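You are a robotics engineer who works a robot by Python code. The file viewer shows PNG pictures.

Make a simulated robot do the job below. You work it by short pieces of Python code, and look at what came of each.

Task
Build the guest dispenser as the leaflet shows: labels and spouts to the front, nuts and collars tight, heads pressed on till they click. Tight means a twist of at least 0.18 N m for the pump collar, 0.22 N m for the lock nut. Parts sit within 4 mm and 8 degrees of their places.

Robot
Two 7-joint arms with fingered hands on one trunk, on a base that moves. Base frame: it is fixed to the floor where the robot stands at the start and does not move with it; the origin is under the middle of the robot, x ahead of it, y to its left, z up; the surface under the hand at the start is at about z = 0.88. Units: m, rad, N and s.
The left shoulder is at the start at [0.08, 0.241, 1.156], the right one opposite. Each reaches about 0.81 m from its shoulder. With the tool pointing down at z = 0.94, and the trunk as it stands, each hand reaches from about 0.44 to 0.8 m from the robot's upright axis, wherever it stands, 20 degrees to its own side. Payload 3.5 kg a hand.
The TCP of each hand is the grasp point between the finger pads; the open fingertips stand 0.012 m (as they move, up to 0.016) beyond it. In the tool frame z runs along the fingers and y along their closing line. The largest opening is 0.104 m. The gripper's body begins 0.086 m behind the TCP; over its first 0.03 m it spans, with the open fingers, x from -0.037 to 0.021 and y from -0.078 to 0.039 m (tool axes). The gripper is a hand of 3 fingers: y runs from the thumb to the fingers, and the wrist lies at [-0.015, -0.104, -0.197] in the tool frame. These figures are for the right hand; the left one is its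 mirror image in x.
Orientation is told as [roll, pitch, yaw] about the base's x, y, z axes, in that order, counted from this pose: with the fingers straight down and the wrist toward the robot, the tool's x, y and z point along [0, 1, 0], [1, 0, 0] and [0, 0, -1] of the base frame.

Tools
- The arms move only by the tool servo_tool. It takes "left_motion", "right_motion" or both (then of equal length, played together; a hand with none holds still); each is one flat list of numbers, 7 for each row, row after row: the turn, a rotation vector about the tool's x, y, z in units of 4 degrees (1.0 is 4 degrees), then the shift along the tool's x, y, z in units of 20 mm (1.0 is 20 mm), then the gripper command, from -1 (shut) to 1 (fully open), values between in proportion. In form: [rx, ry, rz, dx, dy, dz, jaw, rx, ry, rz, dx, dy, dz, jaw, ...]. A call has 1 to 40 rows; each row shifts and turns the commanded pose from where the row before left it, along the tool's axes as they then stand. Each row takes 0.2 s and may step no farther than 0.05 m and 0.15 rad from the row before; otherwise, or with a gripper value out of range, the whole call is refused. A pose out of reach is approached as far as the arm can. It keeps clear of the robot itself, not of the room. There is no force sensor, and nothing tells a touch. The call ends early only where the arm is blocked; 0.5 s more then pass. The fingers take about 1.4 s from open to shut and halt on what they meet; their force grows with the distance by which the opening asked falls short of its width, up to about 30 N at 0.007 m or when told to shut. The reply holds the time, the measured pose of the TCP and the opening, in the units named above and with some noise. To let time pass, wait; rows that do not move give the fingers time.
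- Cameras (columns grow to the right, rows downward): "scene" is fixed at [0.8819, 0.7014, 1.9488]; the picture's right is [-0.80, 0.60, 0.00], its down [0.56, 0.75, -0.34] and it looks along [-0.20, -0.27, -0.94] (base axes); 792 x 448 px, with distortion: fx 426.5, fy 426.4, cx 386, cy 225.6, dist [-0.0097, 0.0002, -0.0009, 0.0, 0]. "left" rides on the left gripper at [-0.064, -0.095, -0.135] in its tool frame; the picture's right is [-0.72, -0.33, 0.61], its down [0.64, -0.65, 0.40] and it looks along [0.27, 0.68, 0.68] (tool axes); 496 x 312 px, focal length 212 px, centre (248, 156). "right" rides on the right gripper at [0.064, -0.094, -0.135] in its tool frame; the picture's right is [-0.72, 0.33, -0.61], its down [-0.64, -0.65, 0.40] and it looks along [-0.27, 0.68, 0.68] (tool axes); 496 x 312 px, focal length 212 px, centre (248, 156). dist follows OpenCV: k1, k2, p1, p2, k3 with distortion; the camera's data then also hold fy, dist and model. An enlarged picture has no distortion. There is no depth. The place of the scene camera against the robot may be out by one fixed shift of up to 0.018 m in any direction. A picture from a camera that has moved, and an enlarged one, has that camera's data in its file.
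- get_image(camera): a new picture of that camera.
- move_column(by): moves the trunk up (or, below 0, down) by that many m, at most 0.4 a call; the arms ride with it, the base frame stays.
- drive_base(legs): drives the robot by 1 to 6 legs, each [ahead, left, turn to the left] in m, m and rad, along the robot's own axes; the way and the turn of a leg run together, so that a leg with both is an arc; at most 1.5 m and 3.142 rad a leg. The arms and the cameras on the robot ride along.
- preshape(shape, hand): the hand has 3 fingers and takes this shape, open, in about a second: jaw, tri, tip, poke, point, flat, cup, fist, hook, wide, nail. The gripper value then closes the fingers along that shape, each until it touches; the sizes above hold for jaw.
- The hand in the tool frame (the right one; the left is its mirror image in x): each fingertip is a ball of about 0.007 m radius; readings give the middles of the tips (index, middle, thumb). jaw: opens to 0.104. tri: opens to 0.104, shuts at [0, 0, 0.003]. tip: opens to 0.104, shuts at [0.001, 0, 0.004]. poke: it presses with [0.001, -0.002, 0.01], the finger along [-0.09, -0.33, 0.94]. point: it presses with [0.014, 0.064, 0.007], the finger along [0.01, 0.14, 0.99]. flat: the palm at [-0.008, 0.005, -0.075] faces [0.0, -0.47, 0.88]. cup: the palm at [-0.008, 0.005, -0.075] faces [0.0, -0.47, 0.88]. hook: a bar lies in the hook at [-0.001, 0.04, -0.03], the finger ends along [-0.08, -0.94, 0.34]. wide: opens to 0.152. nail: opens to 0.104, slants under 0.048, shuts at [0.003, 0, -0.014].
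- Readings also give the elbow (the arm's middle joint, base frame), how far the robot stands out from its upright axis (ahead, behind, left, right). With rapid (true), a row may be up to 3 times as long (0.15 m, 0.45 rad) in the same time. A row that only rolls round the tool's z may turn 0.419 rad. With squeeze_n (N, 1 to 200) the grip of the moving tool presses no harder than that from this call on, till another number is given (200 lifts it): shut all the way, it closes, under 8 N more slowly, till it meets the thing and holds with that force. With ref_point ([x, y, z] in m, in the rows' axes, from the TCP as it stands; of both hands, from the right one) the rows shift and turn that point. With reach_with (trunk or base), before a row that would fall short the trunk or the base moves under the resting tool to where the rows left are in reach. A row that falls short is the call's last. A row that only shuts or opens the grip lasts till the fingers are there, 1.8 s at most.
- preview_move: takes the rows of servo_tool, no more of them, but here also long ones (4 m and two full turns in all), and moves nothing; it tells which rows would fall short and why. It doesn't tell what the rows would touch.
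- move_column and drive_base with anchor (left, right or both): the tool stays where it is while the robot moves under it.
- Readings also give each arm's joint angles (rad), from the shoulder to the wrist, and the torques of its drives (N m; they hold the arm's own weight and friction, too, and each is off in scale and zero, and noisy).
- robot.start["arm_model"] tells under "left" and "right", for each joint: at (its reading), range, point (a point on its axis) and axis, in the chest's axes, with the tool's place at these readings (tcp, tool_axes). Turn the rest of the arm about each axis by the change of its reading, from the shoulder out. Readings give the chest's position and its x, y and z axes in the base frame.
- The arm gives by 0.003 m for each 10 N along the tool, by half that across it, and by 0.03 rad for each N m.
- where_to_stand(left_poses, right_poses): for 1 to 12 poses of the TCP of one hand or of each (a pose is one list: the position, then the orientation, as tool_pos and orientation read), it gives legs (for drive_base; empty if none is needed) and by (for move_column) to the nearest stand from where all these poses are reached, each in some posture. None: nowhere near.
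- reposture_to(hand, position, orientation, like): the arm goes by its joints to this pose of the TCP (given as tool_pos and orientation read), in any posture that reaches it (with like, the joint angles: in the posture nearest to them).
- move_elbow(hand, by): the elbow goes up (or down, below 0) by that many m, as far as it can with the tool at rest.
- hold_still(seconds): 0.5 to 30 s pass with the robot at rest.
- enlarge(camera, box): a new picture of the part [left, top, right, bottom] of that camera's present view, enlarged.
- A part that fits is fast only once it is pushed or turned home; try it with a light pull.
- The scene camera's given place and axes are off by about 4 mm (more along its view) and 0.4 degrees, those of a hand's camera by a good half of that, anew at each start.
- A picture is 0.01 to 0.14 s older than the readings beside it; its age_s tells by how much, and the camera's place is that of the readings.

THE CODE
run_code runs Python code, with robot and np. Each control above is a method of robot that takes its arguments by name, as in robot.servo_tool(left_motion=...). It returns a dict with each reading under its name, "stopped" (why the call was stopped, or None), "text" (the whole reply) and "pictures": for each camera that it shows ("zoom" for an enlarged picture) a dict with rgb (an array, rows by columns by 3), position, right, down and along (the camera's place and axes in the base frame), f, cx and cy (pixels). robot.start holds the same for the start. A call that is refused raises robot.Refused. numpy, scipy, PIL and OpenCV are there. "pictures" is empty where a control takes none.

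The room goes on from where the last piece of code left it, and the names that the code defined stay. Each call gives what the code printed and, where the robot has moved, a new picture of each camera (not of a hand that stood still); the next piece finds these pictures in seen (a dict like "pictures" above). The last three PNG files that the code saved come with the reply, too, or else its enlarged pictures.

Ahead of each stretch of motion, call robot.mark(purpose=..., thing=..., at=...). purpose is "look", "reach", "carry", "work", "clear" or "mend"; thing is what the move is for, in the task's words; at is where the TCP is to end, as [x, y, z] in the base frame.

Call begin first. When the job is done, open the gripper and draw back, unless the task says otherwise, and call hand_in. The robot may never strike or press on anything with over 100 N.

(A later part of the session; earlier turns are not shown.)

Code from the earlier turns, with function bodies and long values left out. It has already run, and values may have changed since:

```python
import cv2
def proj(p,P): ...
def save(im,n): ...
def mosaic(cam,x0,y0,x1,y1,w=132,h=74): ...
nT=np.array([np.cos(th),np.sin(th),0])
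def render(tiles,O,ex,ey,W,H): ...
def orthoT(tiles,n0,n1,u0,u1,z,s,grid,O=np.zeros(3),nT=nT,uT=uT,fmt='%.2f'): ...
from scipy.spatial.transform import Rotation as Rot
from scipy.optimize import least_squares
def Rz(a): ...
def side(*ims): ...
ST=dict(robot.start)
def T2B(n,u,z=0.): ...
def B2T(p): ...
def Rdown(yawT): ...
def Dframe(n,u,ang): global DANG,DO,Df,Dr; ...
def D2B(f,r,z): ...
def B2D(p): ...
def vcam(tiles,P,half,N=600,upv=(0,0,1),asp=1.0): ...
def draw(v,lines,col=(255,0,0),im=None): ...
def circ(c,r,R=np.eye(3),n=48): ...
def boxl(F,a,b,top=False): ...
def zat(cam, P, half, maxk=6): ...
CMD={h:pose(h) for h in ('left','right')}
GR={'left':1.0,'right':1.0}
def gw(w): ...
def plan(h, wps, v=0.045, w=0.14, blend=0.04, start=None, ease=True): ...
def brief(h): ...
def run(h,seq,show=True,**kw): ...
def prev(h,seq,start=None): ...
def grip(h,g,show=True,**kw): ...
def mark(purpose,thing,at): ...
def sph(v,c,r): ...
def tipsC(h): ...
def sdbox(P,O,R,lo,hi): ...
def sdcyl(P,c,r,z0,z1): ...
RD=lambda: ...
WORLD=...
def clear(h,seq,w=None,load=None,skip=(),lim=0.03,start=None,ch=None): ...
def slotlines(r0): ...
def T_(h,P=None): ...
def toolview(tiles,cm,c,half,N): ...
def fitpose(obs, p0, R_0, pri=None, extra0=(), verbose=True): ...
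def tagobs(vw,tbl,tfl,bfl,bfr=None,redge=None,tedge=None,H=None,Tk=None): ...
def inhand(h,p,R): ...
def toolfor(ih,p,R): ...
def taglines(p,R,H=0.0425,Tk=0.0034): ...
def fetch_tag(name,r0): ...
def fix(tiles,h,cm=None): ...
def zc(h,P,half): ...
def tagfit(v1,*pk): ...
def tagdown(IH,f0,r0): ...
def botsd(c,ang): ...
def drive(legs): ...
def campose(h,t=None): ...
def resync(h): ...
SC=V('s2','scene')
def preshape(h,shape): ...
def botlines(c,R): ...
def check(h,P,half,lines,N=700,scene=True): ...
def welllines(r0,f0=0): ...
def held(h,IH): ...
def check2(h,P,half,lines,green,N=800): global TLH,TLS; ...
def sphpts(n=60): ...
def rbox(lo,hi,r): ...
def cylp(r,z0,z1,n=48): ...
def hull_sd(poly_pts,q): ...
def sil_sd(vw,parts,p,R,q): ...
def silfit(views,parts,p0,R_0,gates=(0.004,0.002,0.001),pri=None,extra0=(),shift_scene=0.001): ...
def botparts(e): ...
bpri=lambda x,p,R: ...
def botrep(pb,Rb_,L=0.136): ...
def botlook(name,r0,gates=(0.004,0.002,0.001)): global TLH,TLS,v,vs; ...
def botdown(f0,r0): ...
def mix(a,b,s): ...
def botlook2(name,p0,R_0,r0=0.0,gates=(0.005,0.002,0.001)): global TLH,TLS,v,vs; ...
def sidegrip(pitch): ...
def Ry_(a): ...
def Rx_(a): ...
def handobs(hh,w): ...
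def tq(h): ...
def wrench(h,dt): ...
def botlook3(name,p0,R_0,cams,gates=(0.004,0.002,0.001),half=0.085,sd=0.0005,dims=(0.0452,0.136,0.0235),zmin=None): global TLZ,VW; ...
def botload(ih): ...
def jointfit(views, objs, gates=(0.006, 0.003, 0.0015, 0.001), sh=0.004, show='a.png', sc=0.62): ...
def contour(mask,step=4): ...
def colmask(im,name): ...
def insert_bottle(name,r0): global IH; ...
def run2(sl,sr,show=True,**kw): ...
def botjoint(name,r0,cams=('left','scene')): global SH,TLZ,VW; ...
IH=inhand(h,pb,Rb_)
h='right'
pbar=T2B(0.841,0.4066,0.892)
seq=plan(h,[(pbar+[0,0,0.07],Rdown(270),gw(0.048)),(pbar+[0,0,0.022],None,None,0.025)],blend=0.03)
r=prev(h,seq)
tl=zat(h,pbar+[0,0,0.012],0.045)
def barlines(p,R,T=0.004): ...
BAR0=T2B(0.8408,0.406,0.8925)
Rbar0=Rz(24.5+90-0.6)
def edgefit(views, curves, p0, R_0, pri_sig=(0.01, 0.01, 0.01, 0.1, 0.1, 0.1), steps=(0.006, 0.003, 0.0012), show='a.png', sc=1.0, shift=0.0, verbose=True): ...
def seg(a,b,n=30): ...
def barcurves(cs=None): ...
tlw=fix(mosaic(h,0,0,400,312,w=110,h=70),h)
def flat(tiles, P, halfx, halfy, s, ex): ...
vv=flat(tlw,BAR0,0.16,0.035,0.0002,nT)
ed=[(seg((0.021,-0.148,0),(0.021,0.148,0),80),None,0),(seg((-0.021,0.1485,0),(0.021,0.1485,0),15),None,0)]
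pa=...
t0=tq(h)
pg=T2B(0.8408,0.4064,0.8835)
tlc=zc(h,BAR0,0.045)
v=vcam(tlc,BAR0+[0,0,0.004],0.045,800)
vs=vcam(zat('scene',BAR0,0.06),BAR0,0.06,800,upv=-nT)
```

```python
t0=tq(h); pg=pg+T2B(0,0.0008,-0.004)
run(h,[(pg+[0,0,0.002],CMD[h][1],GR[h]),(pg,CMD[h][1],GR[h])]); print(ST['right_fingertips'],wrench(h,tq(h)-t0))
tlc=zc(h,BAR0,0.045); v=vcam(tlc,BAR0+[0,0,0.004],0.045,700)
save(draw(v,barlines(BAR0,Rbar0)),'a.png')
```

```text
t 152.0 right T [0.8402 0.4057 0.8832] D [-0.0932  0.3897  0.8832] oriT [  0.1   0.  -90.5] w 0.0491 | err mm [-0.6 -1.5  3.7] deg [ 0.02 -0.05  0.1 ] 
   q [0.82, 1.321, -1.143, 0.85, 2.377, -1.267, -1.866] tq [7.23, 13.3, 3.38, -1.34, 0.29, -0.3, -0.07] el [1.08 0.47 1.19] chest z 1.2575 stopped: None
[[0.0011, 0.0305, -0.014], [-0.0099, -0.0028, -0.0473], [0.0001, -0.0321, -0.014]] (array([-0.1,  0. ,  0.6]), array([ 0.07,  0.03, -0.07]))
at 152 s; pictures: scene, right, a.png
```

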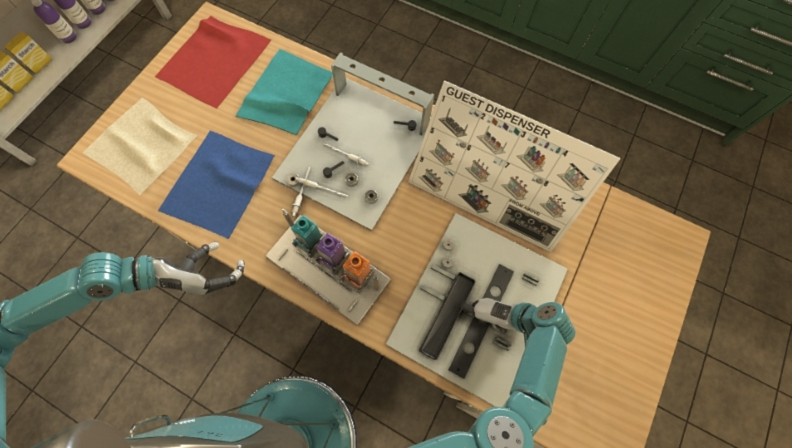

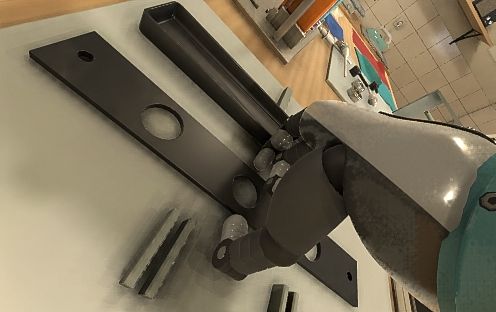

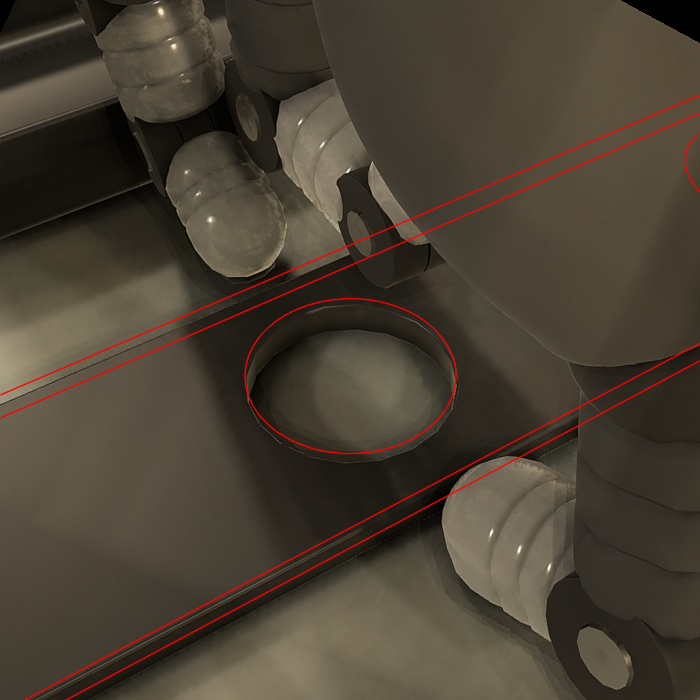

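```python
t0=tq(h); pg=pg+[0,0,-0.0022]
run(h,[(pg,CMD[h][1],GR[h])]); print(ST['right_fingertips'],wrench(h,tq(h)-t0))
mark('carry','lock bar',D2B(0,0,1.0))
grip(h,-1,squeeze_n=12); print(ST['right_fingertips'],wrench(h,tq(h)-t0))
R=CMD[h][1]
run(h,[(pg+[0,0,z],R,-1) for z in (0.004,0.01,0.018,0.026,0.032)]); print(ST['right_fingertips'],wrench(h,tq(h)-t0))
P=BAR0+[0,0,0.028]
tlc=zc(h,P,0.045); v=vcam(tlc,P+[0,0,0.004],0.045,700)
save(draw(v,barlines(P,Rbar0)),'a.png')
```

```text
t 152.4 right T [0.8419 0.4053 0.8819] D [-0.0915  0.3895  0.8819] oriT [  0.1   0.  -90.5] w 0.0488 | err mm [ 1.1 -1.9  4.6] deg [ 0.02 -0.05  0.1 ] 
   q [0.819, 1.318, -1.143, 0.845, 2.377, -1.267, -1.869] tq [5.7, 12.44, 3.37, -1.01, 0.31, -0.16, -0.12] el [1.08 0.47 1.19] chest z 1.2576 stopped: None
[[0.0011, 0.0305, -0.014], [-0.0099, -0.0028, -0.0473], [0.0001, -0.0321, -0.014]] (array([-0.4,  0.6,  2.9]), array([ 0.18, -0.06,  0.05]))
t 153.2 right T [0.8401 0.4049 0.8824] D [-0.0932  0.3888  0.8824] oriT [  0.1  -0.1 -90.5] w 0.0388 | err mm [-0.7 -2.3  5.1] deg [-0.08 -0.1   0.1 ] 
   q [0.819, 1.316, -1.143, 0.845, 2.377, -1.267, -1.869] tq [6.25, 15.0, 2.69, -1.29, -0.08, -0.11, 0.0] el [1.08 0.47 1.19] chest z 1.2576 stopped: None
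[[0.0019, 0.0265, -0.0125], [-0.0099, -0.0028, -0.0473], [0.0006, -0.0271, -0.0153]] (array([-0.2, -1.8,  0.8]), array([ 0.02, -0.15,  0.19]))
t 154.6 right T [0.8406 0.4057 0.9132] D [-0.0928  0.3898  0.9132] oriT [  0.1   0.1 -90.5] w 0.0347 | err mm [-0.2 -1.5  3.9] deg [ 0.13 -0.01  0.1 ] 
   q [0.843, 1.393, -1.121, 0.951, 2.353, -1.279, -1.794] tq [6.6, 13.77, 4.29, -1.17, 0.49, -0.27, -0.09] el [1.09 0.48 1.21] chest z 1.2587 stopped: None
[[0.0021, 0.0246, -0.013], [-0.0085, -0.0027, -0.0576], [0.002, -0.0269, -0.0147]] (array([-0.2,  0. , -0.9]), array([ 0.13, -0.06,  0.04]))
at 155 s; pictures: scene, right, a.png
```

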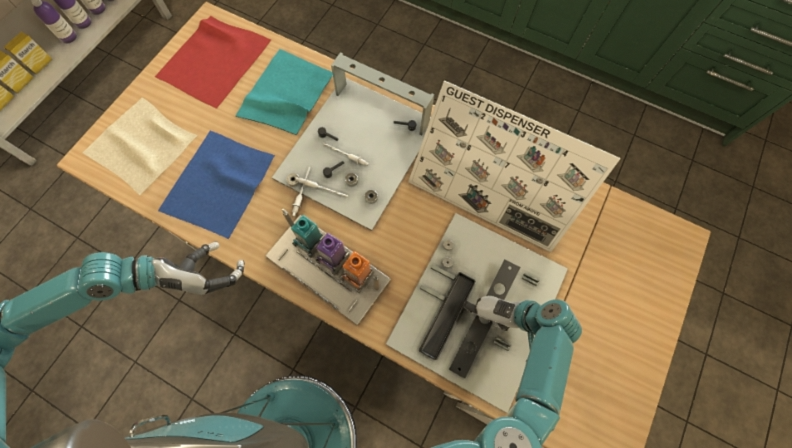

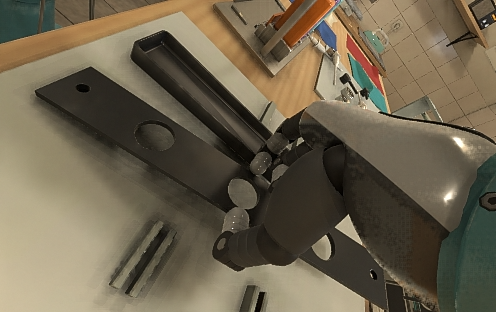

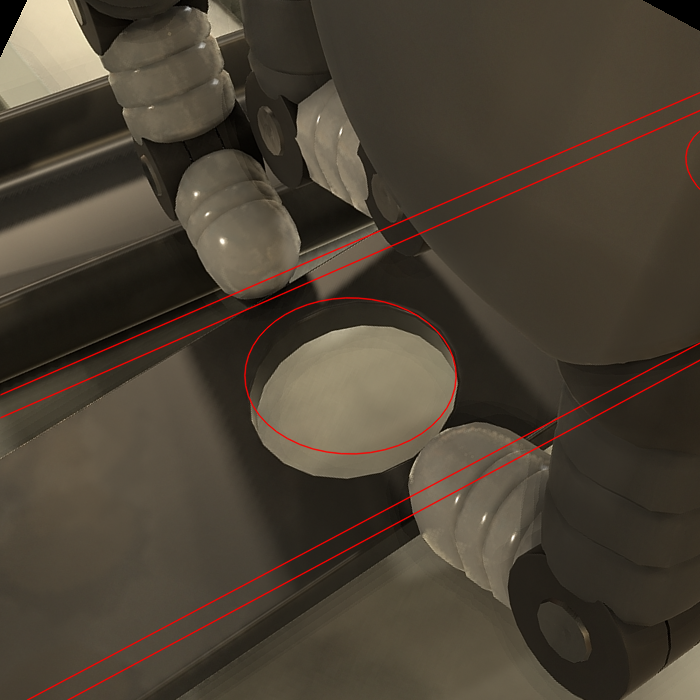

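```python
tlw=fix(mosaic(h,0,0,420,312,w=110,h=70),h); TLS=zat('scene',BAR0+[0,0,0.02],0.17)
vv=flat(tlw,BAR0+[0,0,0.028],0.19,0.045,0.00024,nT); vs=flat(TLS,BAR0+[0,0,0.028],0.19,0.045,0.00024,nT)
tl=zat('left',BAR0+[0,0,0.02],0.2); vl=vcam(tl,BAR0+[0,0,0.02],0.19,1583,asp=0.25)
save(np.vstack([vv['rgb'],vs['rgb'],vl['rgb']]),'a.png')
```

```text
at 155 s; pictures: a.png
```

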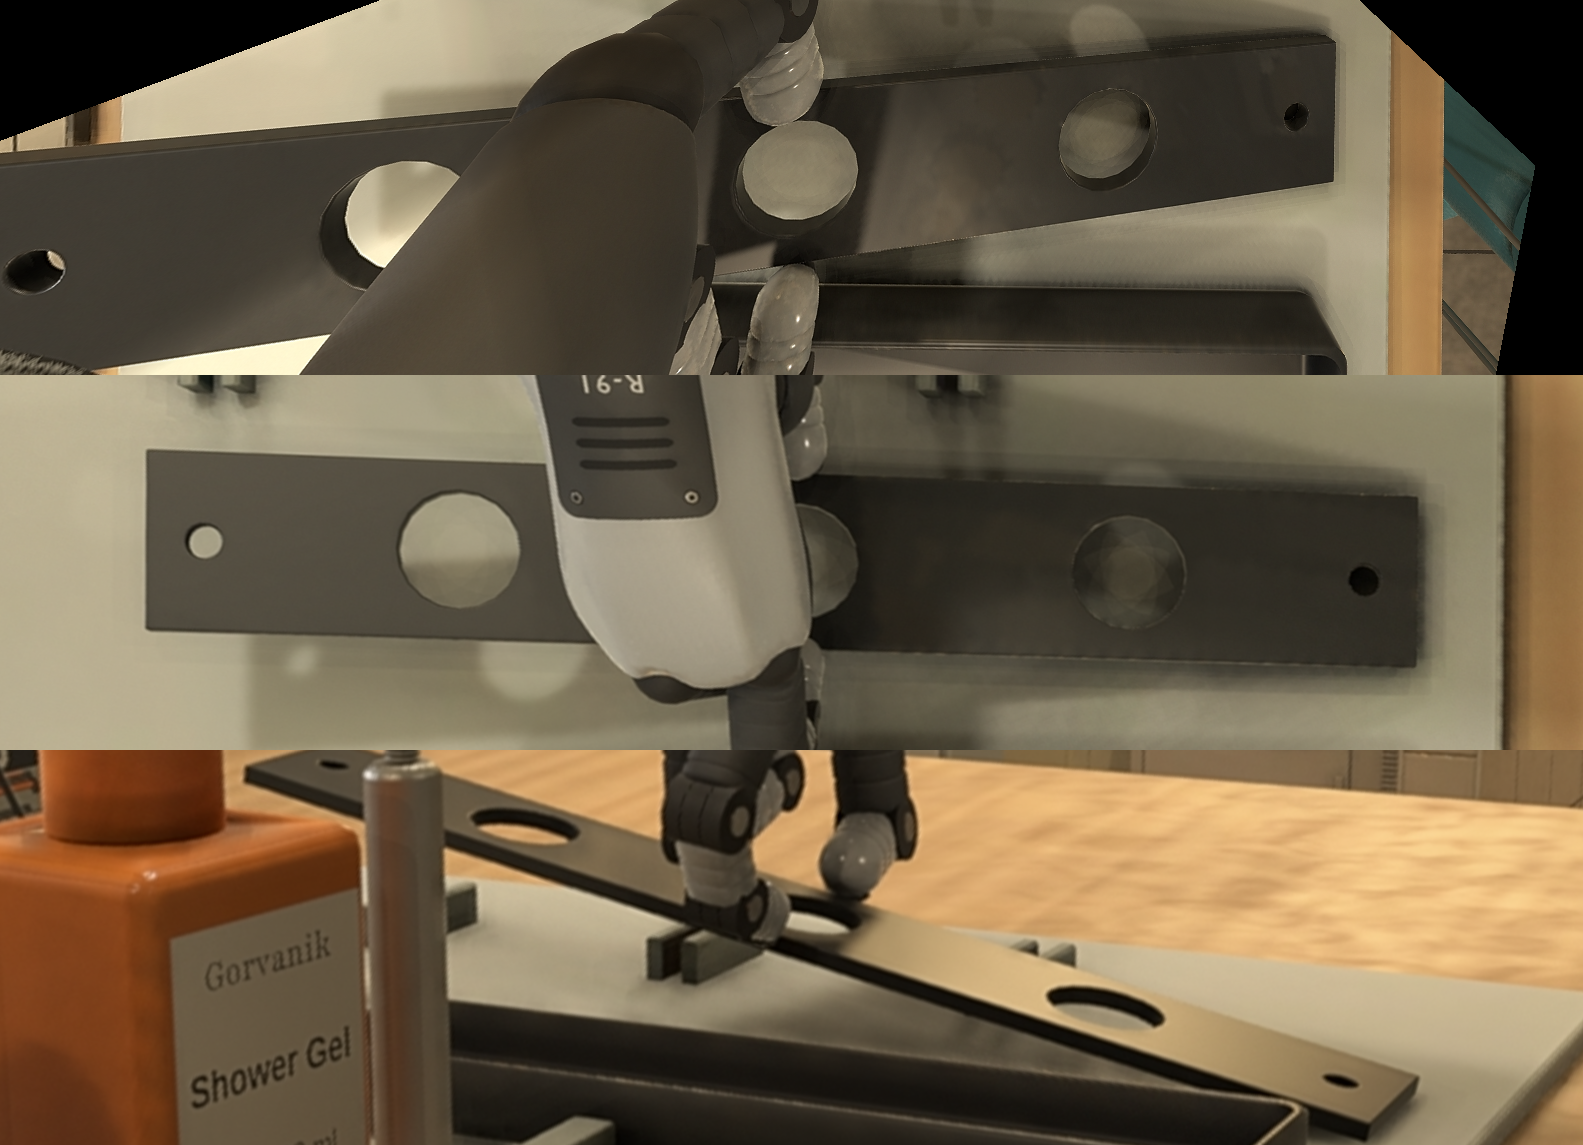

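```python
ob=[(vv,(0,0.1355,0),(36,271)),(vv,(0,-0.1355,0),(1296,116)),(vv,(0,-0.078,0),(1109,139)),(vv,(0,0,0),(795,177)),(vv,(-0.021,-0.1485,0),(1333,181)),
    (vs,(0,0.1355,0),(205,166)),(vs,(0,-0.1355,0),(1364,205)),(vs,(0,0.078,0),(459,175)),(vs,(0,-0.078,0),(1129,197))]
pB,RB=fitpose(ob,BAR0+[0,0,0.028],Rbar0)
print('centre T',B2T(pB).round(4),'ends z (underside)',[(pB+RB@[0,y,-0.004])[2].round(4) for y in (0.1485,-0.1485)],'in hand',(inhand(h,pB,RB)[0]*1000).round(1))
IH=inhand(h,pB,RB)
seq=plan(h,[(*toolfor(IH,pB+[0,0,0.004],Rbar0),None,0.01)],w=0.05); r=prev(h,seq); assert 'every row is in reach' in r['text']
run(h,seq); print(ST['right_fingertips'])
def barlook(P,ex,cams=('right','scene'),half=(0.17,0.04)):
    global VW
    VW={}
    for c in cams:
        t=fix(mosaic(c,0,0,420,312,w=110,h=70),c) if c=='right' else zat(c,P,0.17)
        if c=='left': VW[c]=vcam(fix(t,c),P,0.19,1545,asp=0.25)
        else: VW[c]=flat(t,P,half[0],half[1],0.00022,ex)
    W=min(v['rgb'].shape[1] for v in VW.values())
    save(np.vstack([draw(v,barlines(*held(h,IH)))[:,:W] for v in VW.values()]),'a.png')
barlook(held(h,IH)[0],nT,('right','scene','left'))
```

```text
fit mm [ 1.45 -0.91 -1.14] deg [11.1  -1.09 -0.11] extra [] sd [0.1  0.11 0.13] [0.07 0.81 0.09] res [ 1.   1.5 -0.3  0.4 -2.4  0.9  3.7  1.3 -0.1  0.1 -1.1 -3.1 -1.8 -1.6
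 -0.2 -3.  -2.4 -1.8]
Traceback (most recent call last):
  File "code85", line 4, in <module>
    pB,RB=fitpose(ob,BAR0+[0,0,0.028],Rbar0)
    ^^^^^
ValueError: too many values to unpack (expected 2)
at 155 s; pictures: none, as the robot has not moved
```

```python
pB,RB,_=fitpose(ob,BAR0+[0,0,0.028],Rbar0,verbose=False)
print('centre T',B2T(pB).round(4),'ends z (underside)',[(pB+RB@[0,y,-0.004])[2].round(4) for y in (0.1485,-0.1485)],'in hand',(inhand(h,pB,RB)[0]*1000).round(1))
IH=inhand(h,pB,RB)
seq=plan(h,[(*toolfor(IH,pB+[0,0,0.004],Rbar0),None,0.01)],w=0.05); r=prev(h,seq); assert 'every row is in reach' in r['text']
run(h,seq); print(ST['right_fingertips'])
def barlook(P,ex,cams=('right','scene'),half=(0.17,0.04)):
    global VW
    VW={}
    for c in cams:
        t=fix(mosaic(c,0,0,420,312,w=110,h=70),c) if c=='right' else zat(c,P,0.17)
        if c=='left': VW[c]=vcam(fix(t,c),P,0.19,1545,asp=0.25)
        else: VW[c]=flat(t,P,half[0],half[1],0.00022,ex)
    W=min(v['rgb'].shape[1] for v in VW.values())
    save(np.vstack([draw(v,barlines(*held(h,IH)))[:,:W] for v in VW.values()]),'a.png')
barlook(held(h,IH)[0],nT,('right','scene','left'))
```

```text
centre T [0.8417 0.4074 0.9194] ends z (underside) [np.float64(0.944), np.float64(0.8868)] in hand [  0.9  -0.3 -10.1]
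5 rows: every row is in reach
right fingertips at the last pose, as now bent (base frame): [[0.608, 0.696, 0.931], [0.579, 0.714, 0.972], [0.587, 0.743, 0.932]]
t 156.1 right T [0.841  0.4051 0.9193] D [-0.0923  0.3892  0.9193] oriT [ 11.1  -1.  -90.6] w 0.0347 | err mm [-1.7 -1.9  6. ] deg [0.04 0.06 0.04] 
   q [1.037, 1.164, -1.133, 0.518, 2.19, -1.623, -1.78] tq [7.98, 11.62, 2.55, 0.18, 0.41, -0.36, 0.01] el [1.05 0.43 1.18] chest z 1.2588 stopped: None
[[0.0021, 0.0246, -0.013], [-0.0097, -0.0027, -0.0575], [0.0026, -0.027, -0.0138]]
at 156 s; pictures: scene, right, a.png
```

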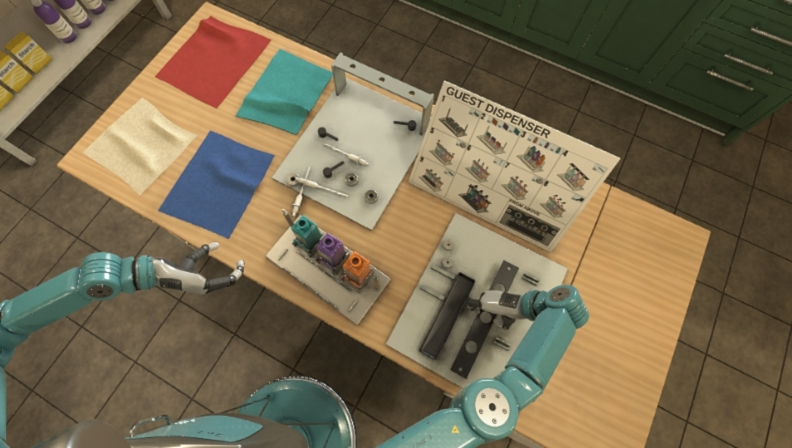

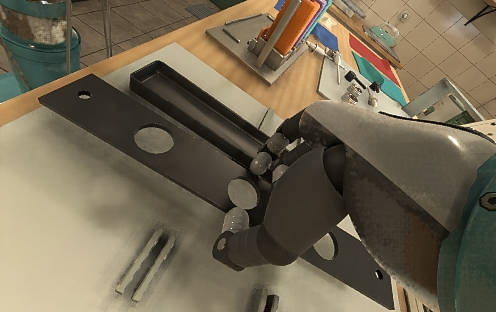

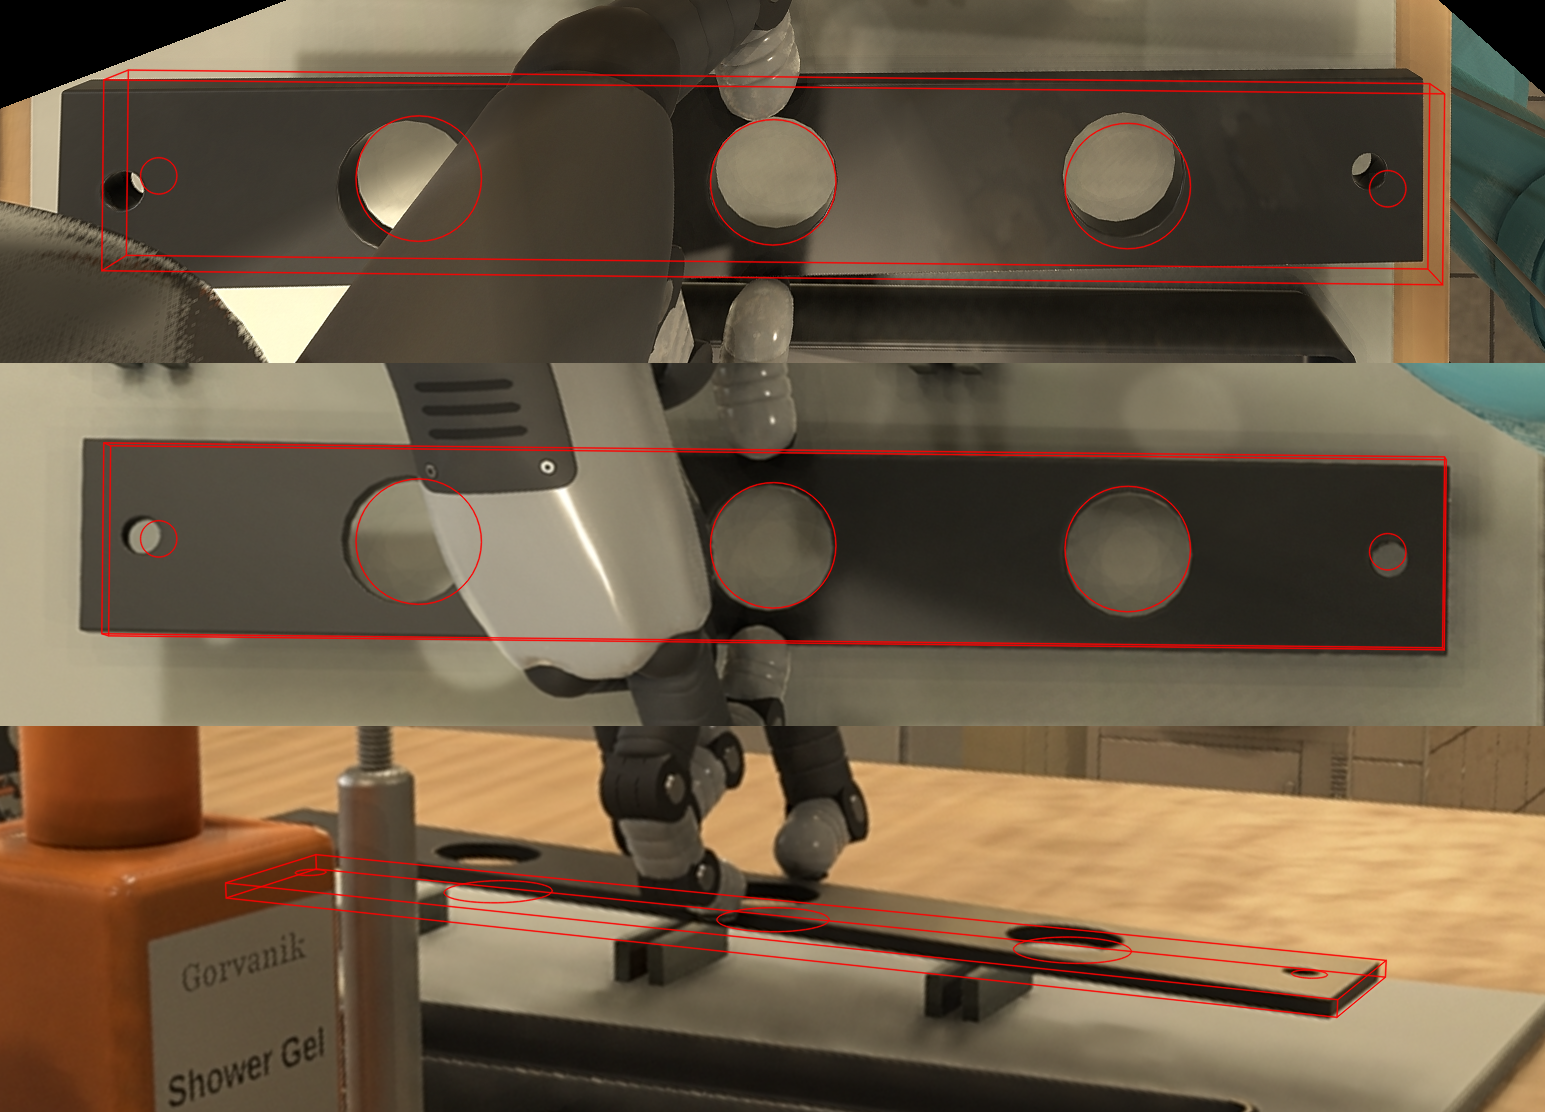

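```python
vv,vs=VW['right'],VW['scene']
ob=[(vv,(0,0.1355,0),(123,190)),(vv,(0,-0.1355,0),(1369,171)),(vv,(0,-0.078,0),(1124,174)),(vv,(0,0,0),(772,181)),(vv,(-0.021,-0.1485,0),(1422,261)),
    (vs,(0,0.1355,0),(141,172)),(vs,(0,-0.1355,0),(1388,194)),(vs,(0,-0.078,0),(1127,190)),(vs,(0,0,0),(772,183))]
pB,RB,_=fitpose(ob,*held(h,IH)); IH=inhand(h,pB,RB)
RbarD=Rz(24.5+DANG)   # x to the front, y along the row
print('bar y axis now',B2T(RB[:,1]).round(2))
LB=np.array([np.r_[IH[0]+IH[1]@[x,y,-0.002],0.003] for x in(-0.02,0.02) for y in np.linspace(-0.147,0.147,13)])
WORLD['lefthand']=handobs('left',0.06)
def Rbar(a): return Rz(24.5+a)
seq=plan(h,[(*toolfor(IH,T2B(0.865,0.385,1.04),Rbar(80)),None,0.03),(*toolfor(IH,D2B(0,0.19,1.07),Rbar(30)),None,0.035),(*toolfor(IH,D2B(-0.001,0.0,1.07),RbarD),None,0.035),(*toolfor(IH,D2B(-0.001,-0.001,1.048),RbarD),None,0.012)],blend=0.04,w=0.11)
clear(h,seq,w=0.045,load=LB); r=prev(h,seq); assert 'every row is in reach' in r['text']
run(h,seq); print(ST['right_fingertips'])
barlook(held(h,IH)[0],Dr,('right','scene','left'))
```

```text
fit mm [ 0.18  0.19 -0.1 ] deg [ 2.33 -0.38 -0.18] extra [] sd [0.11 0.11 0.12] [0.07 0.67 0.06] res [ 0.2  1.  -0.1  0.2 -2.7  1.3 -0.  -0.4 -0.   0.   3.6 -1.5  1.  -0.7
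  0.8 -1.2 -0.  -1.1]
bar y axis now [-1.    0.01  0.04]
clear: {'table': (15, 1, 'z0.00'), 'postR': (17, 21, 'load'), 'postL': (16, 21, 'load'), 'botpurple': (10, 21, 'z0.00'), 'botorange': (17, 21, 'load'), 'botteal': (17, 21, 'load')} wrist dist 0.30..0.57 rows 21
21 rows: every row is in reach
right fingertips at the last pose, as now bent (base frame): [[0.775, 0.361, 1.057], [0.795, 0.39, 1.097], [0.824, 0.377, 1.056]]
t 160.8 right T [0.8792 0.0052 1.0423] D [-0.0019 -0.0023  1.0423] oriT [ 13.7  -1.5 172.5] w 0.0346 | err mm [-0.2  0.4  4.2] deg [-0.25 -0.06 -0.08] 
   q [1.14, 0.768, -1.037, 2.065, 0.592, -1.742, 1.677] tq [11.47, 2.77, 5.03, 2.16, -0.59, 0.22, 0.04] el [1.01 0.32 1.15] chest z 1.2582 stopped: None
[[0.0024, 0.0242, -0.0127], [-0.0097, -0.0027, -0.0575], [0.0026, -0.027, -0.0138]]
at 161 s; pictures: scene, right, a.png
```

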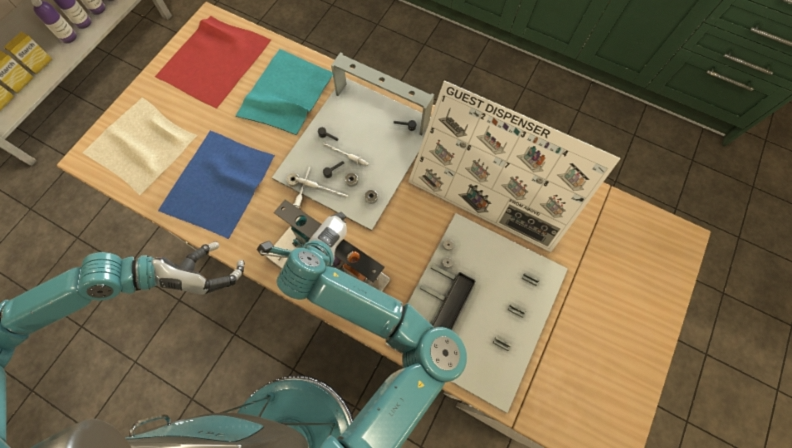

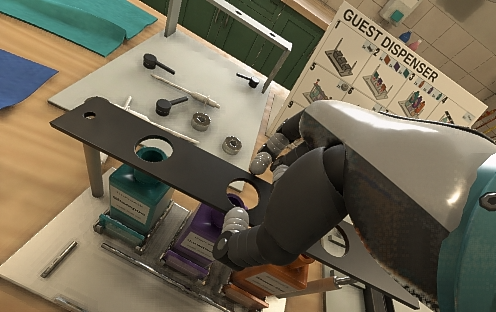

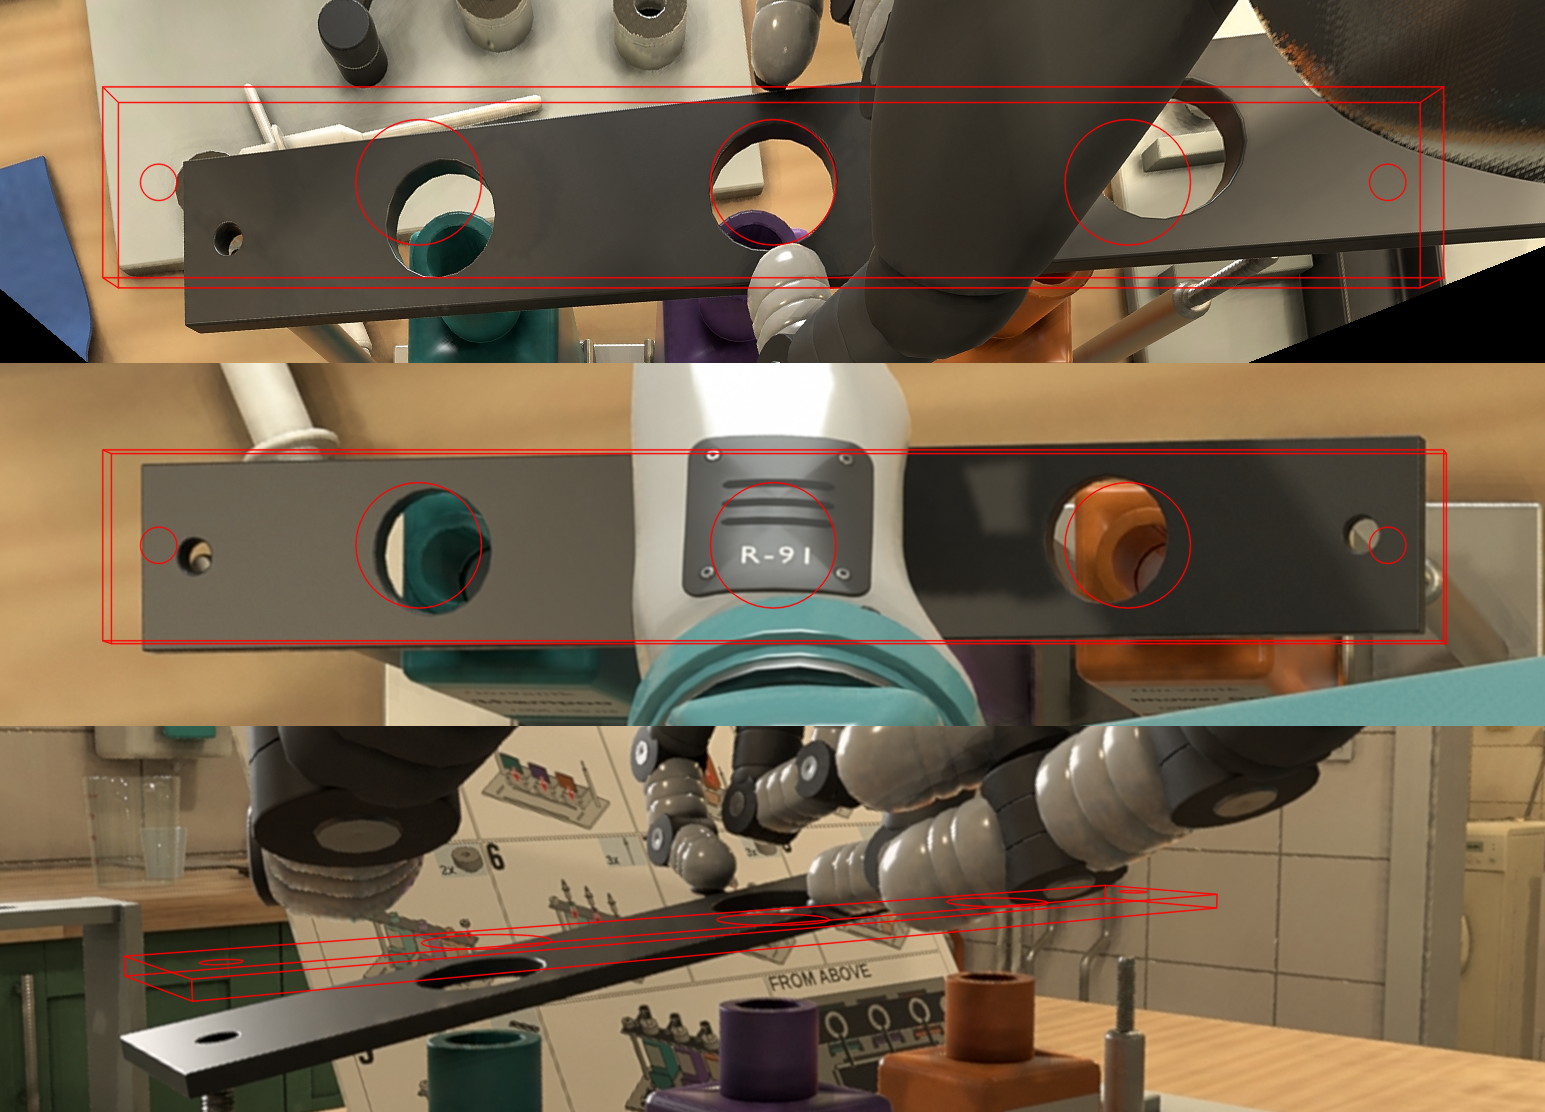

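```python
vv,vs,vl=VW['right'],VW['scene'],VW['left']
obR=[(vv,(0,-0.1355,0),(229,238)),(vv,(0,-0.078,0),(441,217)),(vv,(0,0,0),(773,186)),(vv,(-0.021,-0.1485,0),(184,161)),(vv,(0.021,-0.1485,0),(186,324))]
obS=[(vs,(0,-0.1355,0),(195,192)),(vs,(0,0.1355,0),(1360,172)),(vs,(0,-0.078,0),(433,187)),(vs,(0,0.078,0),(1105,176)),(vs,(-0.021,-0.1485,0),(141,102)),(vs,(-0.021,0.1485,0),(1420,73))]
obL=[(vl,(0,-0.1355,0),(216,311)),(vl,(0,-0.078,0),(481,247)),(vl,(-0.021,-0.1485,0),(120,308)),(vl,(0.021,-0.1485,0),(188,350))]
def barrep(pB,RB): print('centre D',B2D(pB).round(4),'left hole',B2D(pB+RB@[0,-0.1355,0]).round(4),'right hole',B2D(pB+RB@[0,0.1355,0]).round(4),'rot f,r,z',np.degrees(Rot.from_matrix(RD().T@RB).as_rotvec()).round(2))
for o in (obR+obS,obS+obL,obR+obS+obL):
    pB,RB,_=fitpose(o,*held(h,IH),verbose=False); barrep(pB,RB)
PL=D2B(0,-0.136,1.025); PR=D2B(0,0.1345,1.025)
ims=[]
for c in ('left','right','scene'):
    t=zat(c,PL,0.03); t=t if c=='scene' else fix(t,c); w=vcam(t,PL,0.025,500,upv=-Df if c=='scene' else (0,0,1))
    ims.append(draw(w,[circ(D2B(-0.0005,-0.136,z),r_) for z,r_ in((1.029,0.0025),(1.007,0.006))]))
save(side(*ims),'a.png')
```

```text
centre D [-6.0000e-04 -1.6000e-03  1.0478e+00] left hole [-0.0022 -0.1354  1.0265] right hole [1.0000e-03 1.3220e-01 1.0692e+00] rot f,r,z [ 9.07  1.76 -0.54]
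centre D [-6.0000e-04 -2.3000e-03  1.0513e+00] left hole [-0.002  -0.1365  1.0329] right hole [9.0000e-04 1.3190e-01 1.0698e+00] rot f,r,z [ 7.84  2.1  -0.47]
centre D [ 5.0000e-04 -1.2000e-03  1.0508e+00] left hole [-9.0000e-04 -1.3520e-01  1.0307e+00] right hole [0.002  0.1328 1.0708] rot f,r,z [ 8.52  1.03 -0.53]
at 161 s; pictures: a.png
```

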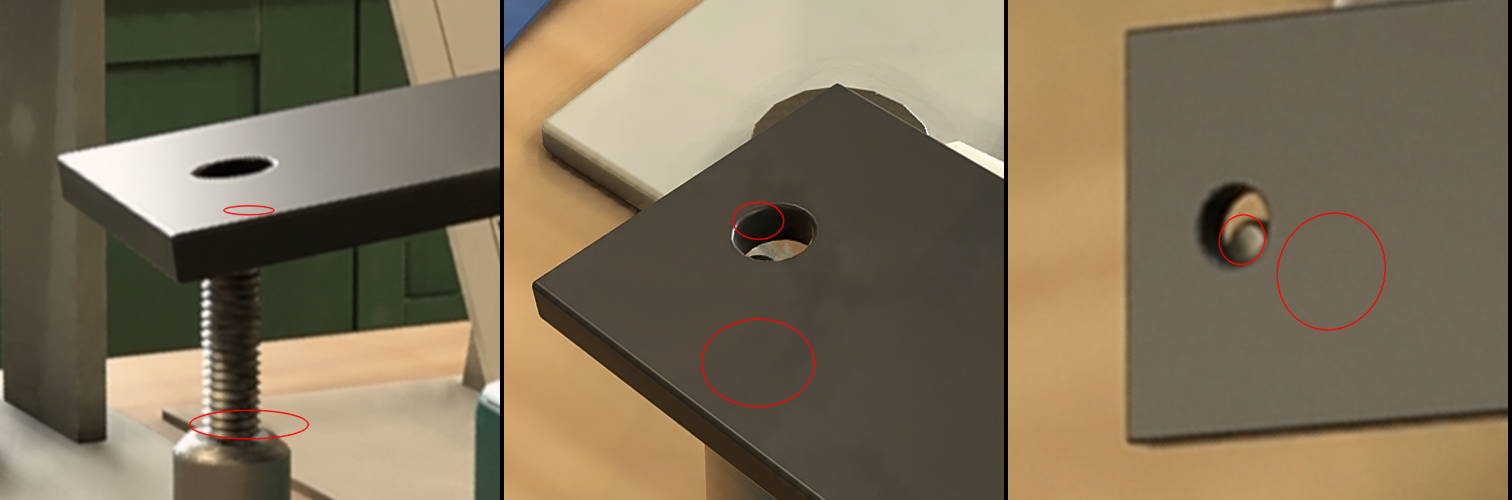

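```python
pB=D2B(-0.0004,-0.002,1.0505); RB=RD()@Rot.from_rotvec(np.radians([8.4,1.5,-0.52])).as_matrix(); IH=inhand(h,pB,RB)
def Rtilt(a): return RD()@Rx_(a)
t0=tq(h)
seq=plan(h,[(*toolfor(IH,D2B(-0.0006,-0.002,1.047),Rtilt(7.8)),None,0.003),(*toolfor(IH,D2B(-0.0008,-0.0014,1.034),Rtilt(4.5)),None,0.004)],blend=0.001); r=prev(h,seq); assert 'every row is in reach' in r['text']
run(h,seq); print(ST['right_fingertips'],wrench(h,tq(h)-t0))
barlook(held(h,IH)[0],Dr,('right','scene','left'))
```

```text
5 rows: every row is in reach
right fingertips at the last pose, as now bent (base frame): [[0.775, 0.362, 1.039], [0.792, 0.392, 1.079], [0.823, 0.377, 1.04]]
t 162.1 right T [0.8796 0.0041 1.0267] D [-0.0014 -0.0033  1.0267] oriT [ 17.4   0.3 173. ] w 0.0346 | err mm [ 0.3 -0.4  5. ] deg [ 0.01 -0.27 -0.04] 
   q [1.075, 0.801, -1.014, 2.066, 0.583, -1.639, 1.702] tq [11.48, 2.84, 5.33, 2.52, -0.6, 0.71, 0.08] el [1.01 0.33 1.14] chest z 1.2582 stopped: None
[[0.0024, 0.0242, -0.0127], [-0.0097, -0.0027, -0.0575], [0.0026, -0.027, -0.0138]] (array([0.1, 1.2, 0.1]), array([ 0.17,  0.1 , -0.17]))
at 162 s; pictures: scene, right, a.png
```

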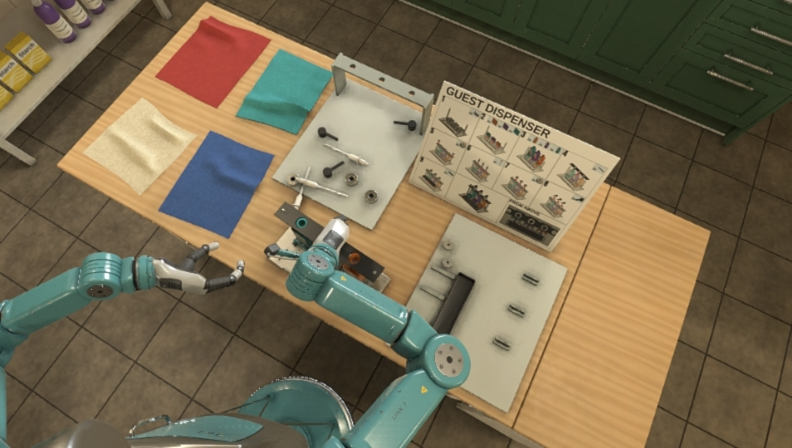

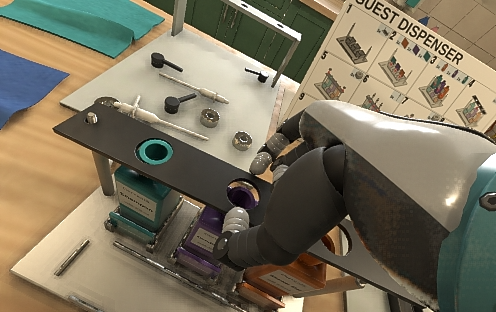

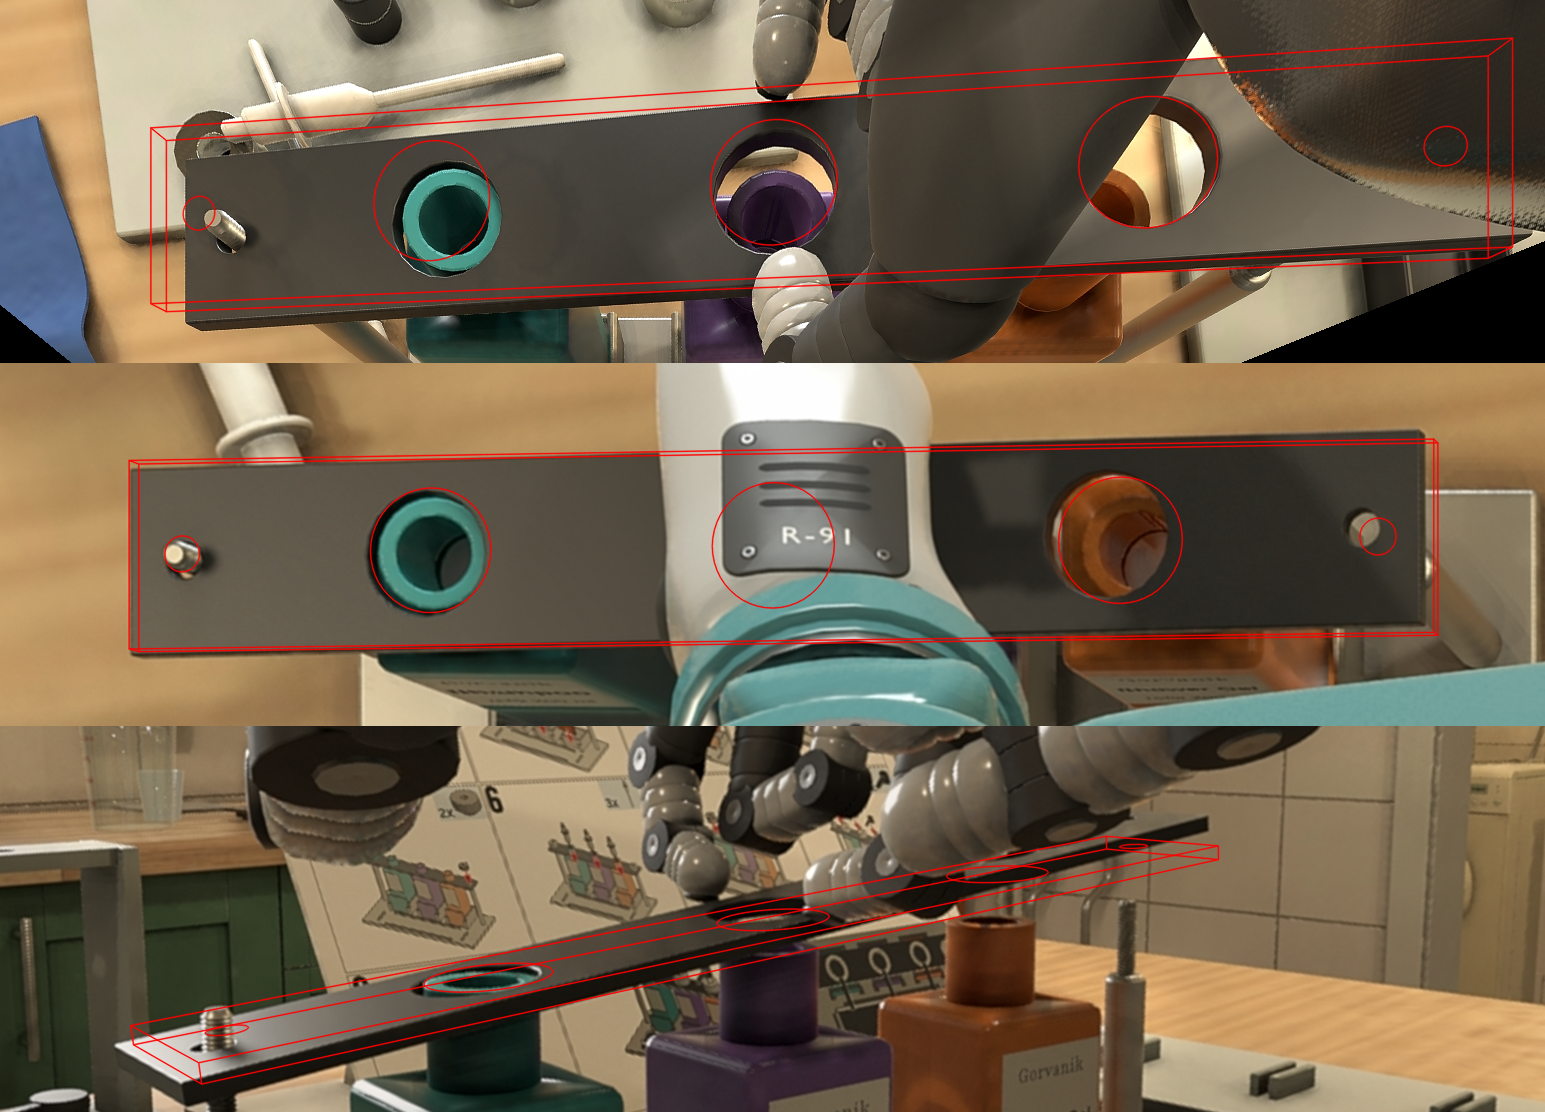

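```python
import inspect
barlook(D2B(0,0,1.03),Dr,cams=('right','scene','left'))
print(tq('right')); barrep(*held('right',IH)); brief('right')
```

```text
[11.48  2.84  5.33  2.52 -0.6   0.71  0.08]
centre D [-8.000e-04 -1.400e-03  1.034e+00] left hole [-8.0000e-04 -1.3650e-01  1.0234e+00] right hole [-8.0000e-04  1.3370e-01  1.0446e+00] rot f,r,z [4.5 0.  0. ]
t 162.1 right T [0.8796 0.0041 1.0267] D [-0.0014 -0.0033  1.0267] oriT [ 17.4   0.3 173. ] w 0.0346 | err mm [ 0.3 -0.4  5. ] deg [ 0.01 -0.27 -0.04] 
   q [1.075, 0.801, -1.014, 2.066, 0.583, -1.639, 1.702] tq [11.48, 2.84, 5.33, 2.52, -0.6, 0.71, 0.08] el [1.01 0.33 1.14] chest z 1.2582 stopped: None
at 162 s; pictures: a.png
```

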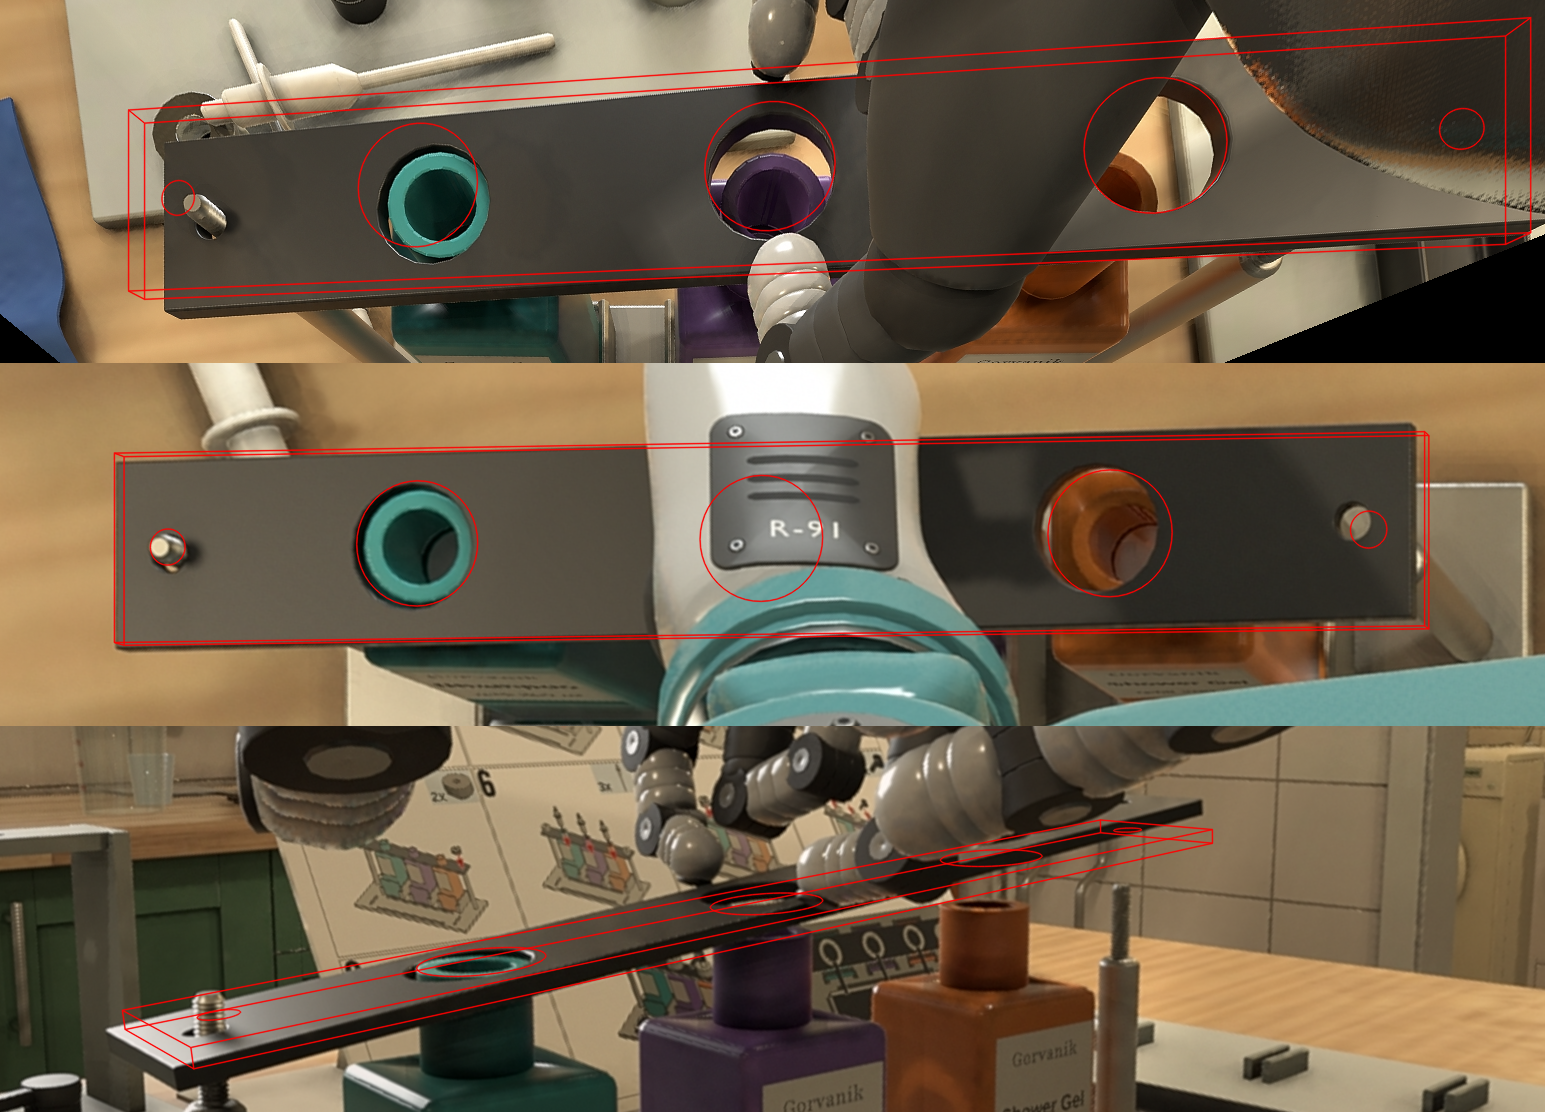

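```python
h='right'
t0=np.array(tq(h))
p,R=toolfor(IH,D2B(-0.0005,-0.0012,1.0225),Rtilt(2.2))
mark('carry','lock bar',p)
run(h,plan(h,[(p,R,None,0.005)]))
print(wrench(h,np.array(tq(h))-t0))
barlook(D2B(0,0,1.025),Dr,cams=('right','scene','left'))
```

```text
t 163.2 right T [0.8786 0.0039 1.0151] D [-0.0023 -0.0036  1.0151] oriT [ 1.95e+01 -1.00e-01  1.73e+02] w 0.0347 | err mm [-0.9 -0.3  4.9] deg [ 0.14  0.11 -0.04] 
   q [1.045, 0.827, -1.037, 2.072, 0.553, -1.567, 1.738] tq [11.25, 2.28, 5.47, 2.2, -0.55, 1.0, 0.01] el [1.01 0.34 1.14] chest z 1.2584 stopped: None
(array([0.7, 1.7, 0.9]), array([-0.03,  0.13, -0.19]))
at 163 s; pictures: scene, right, a.png
```

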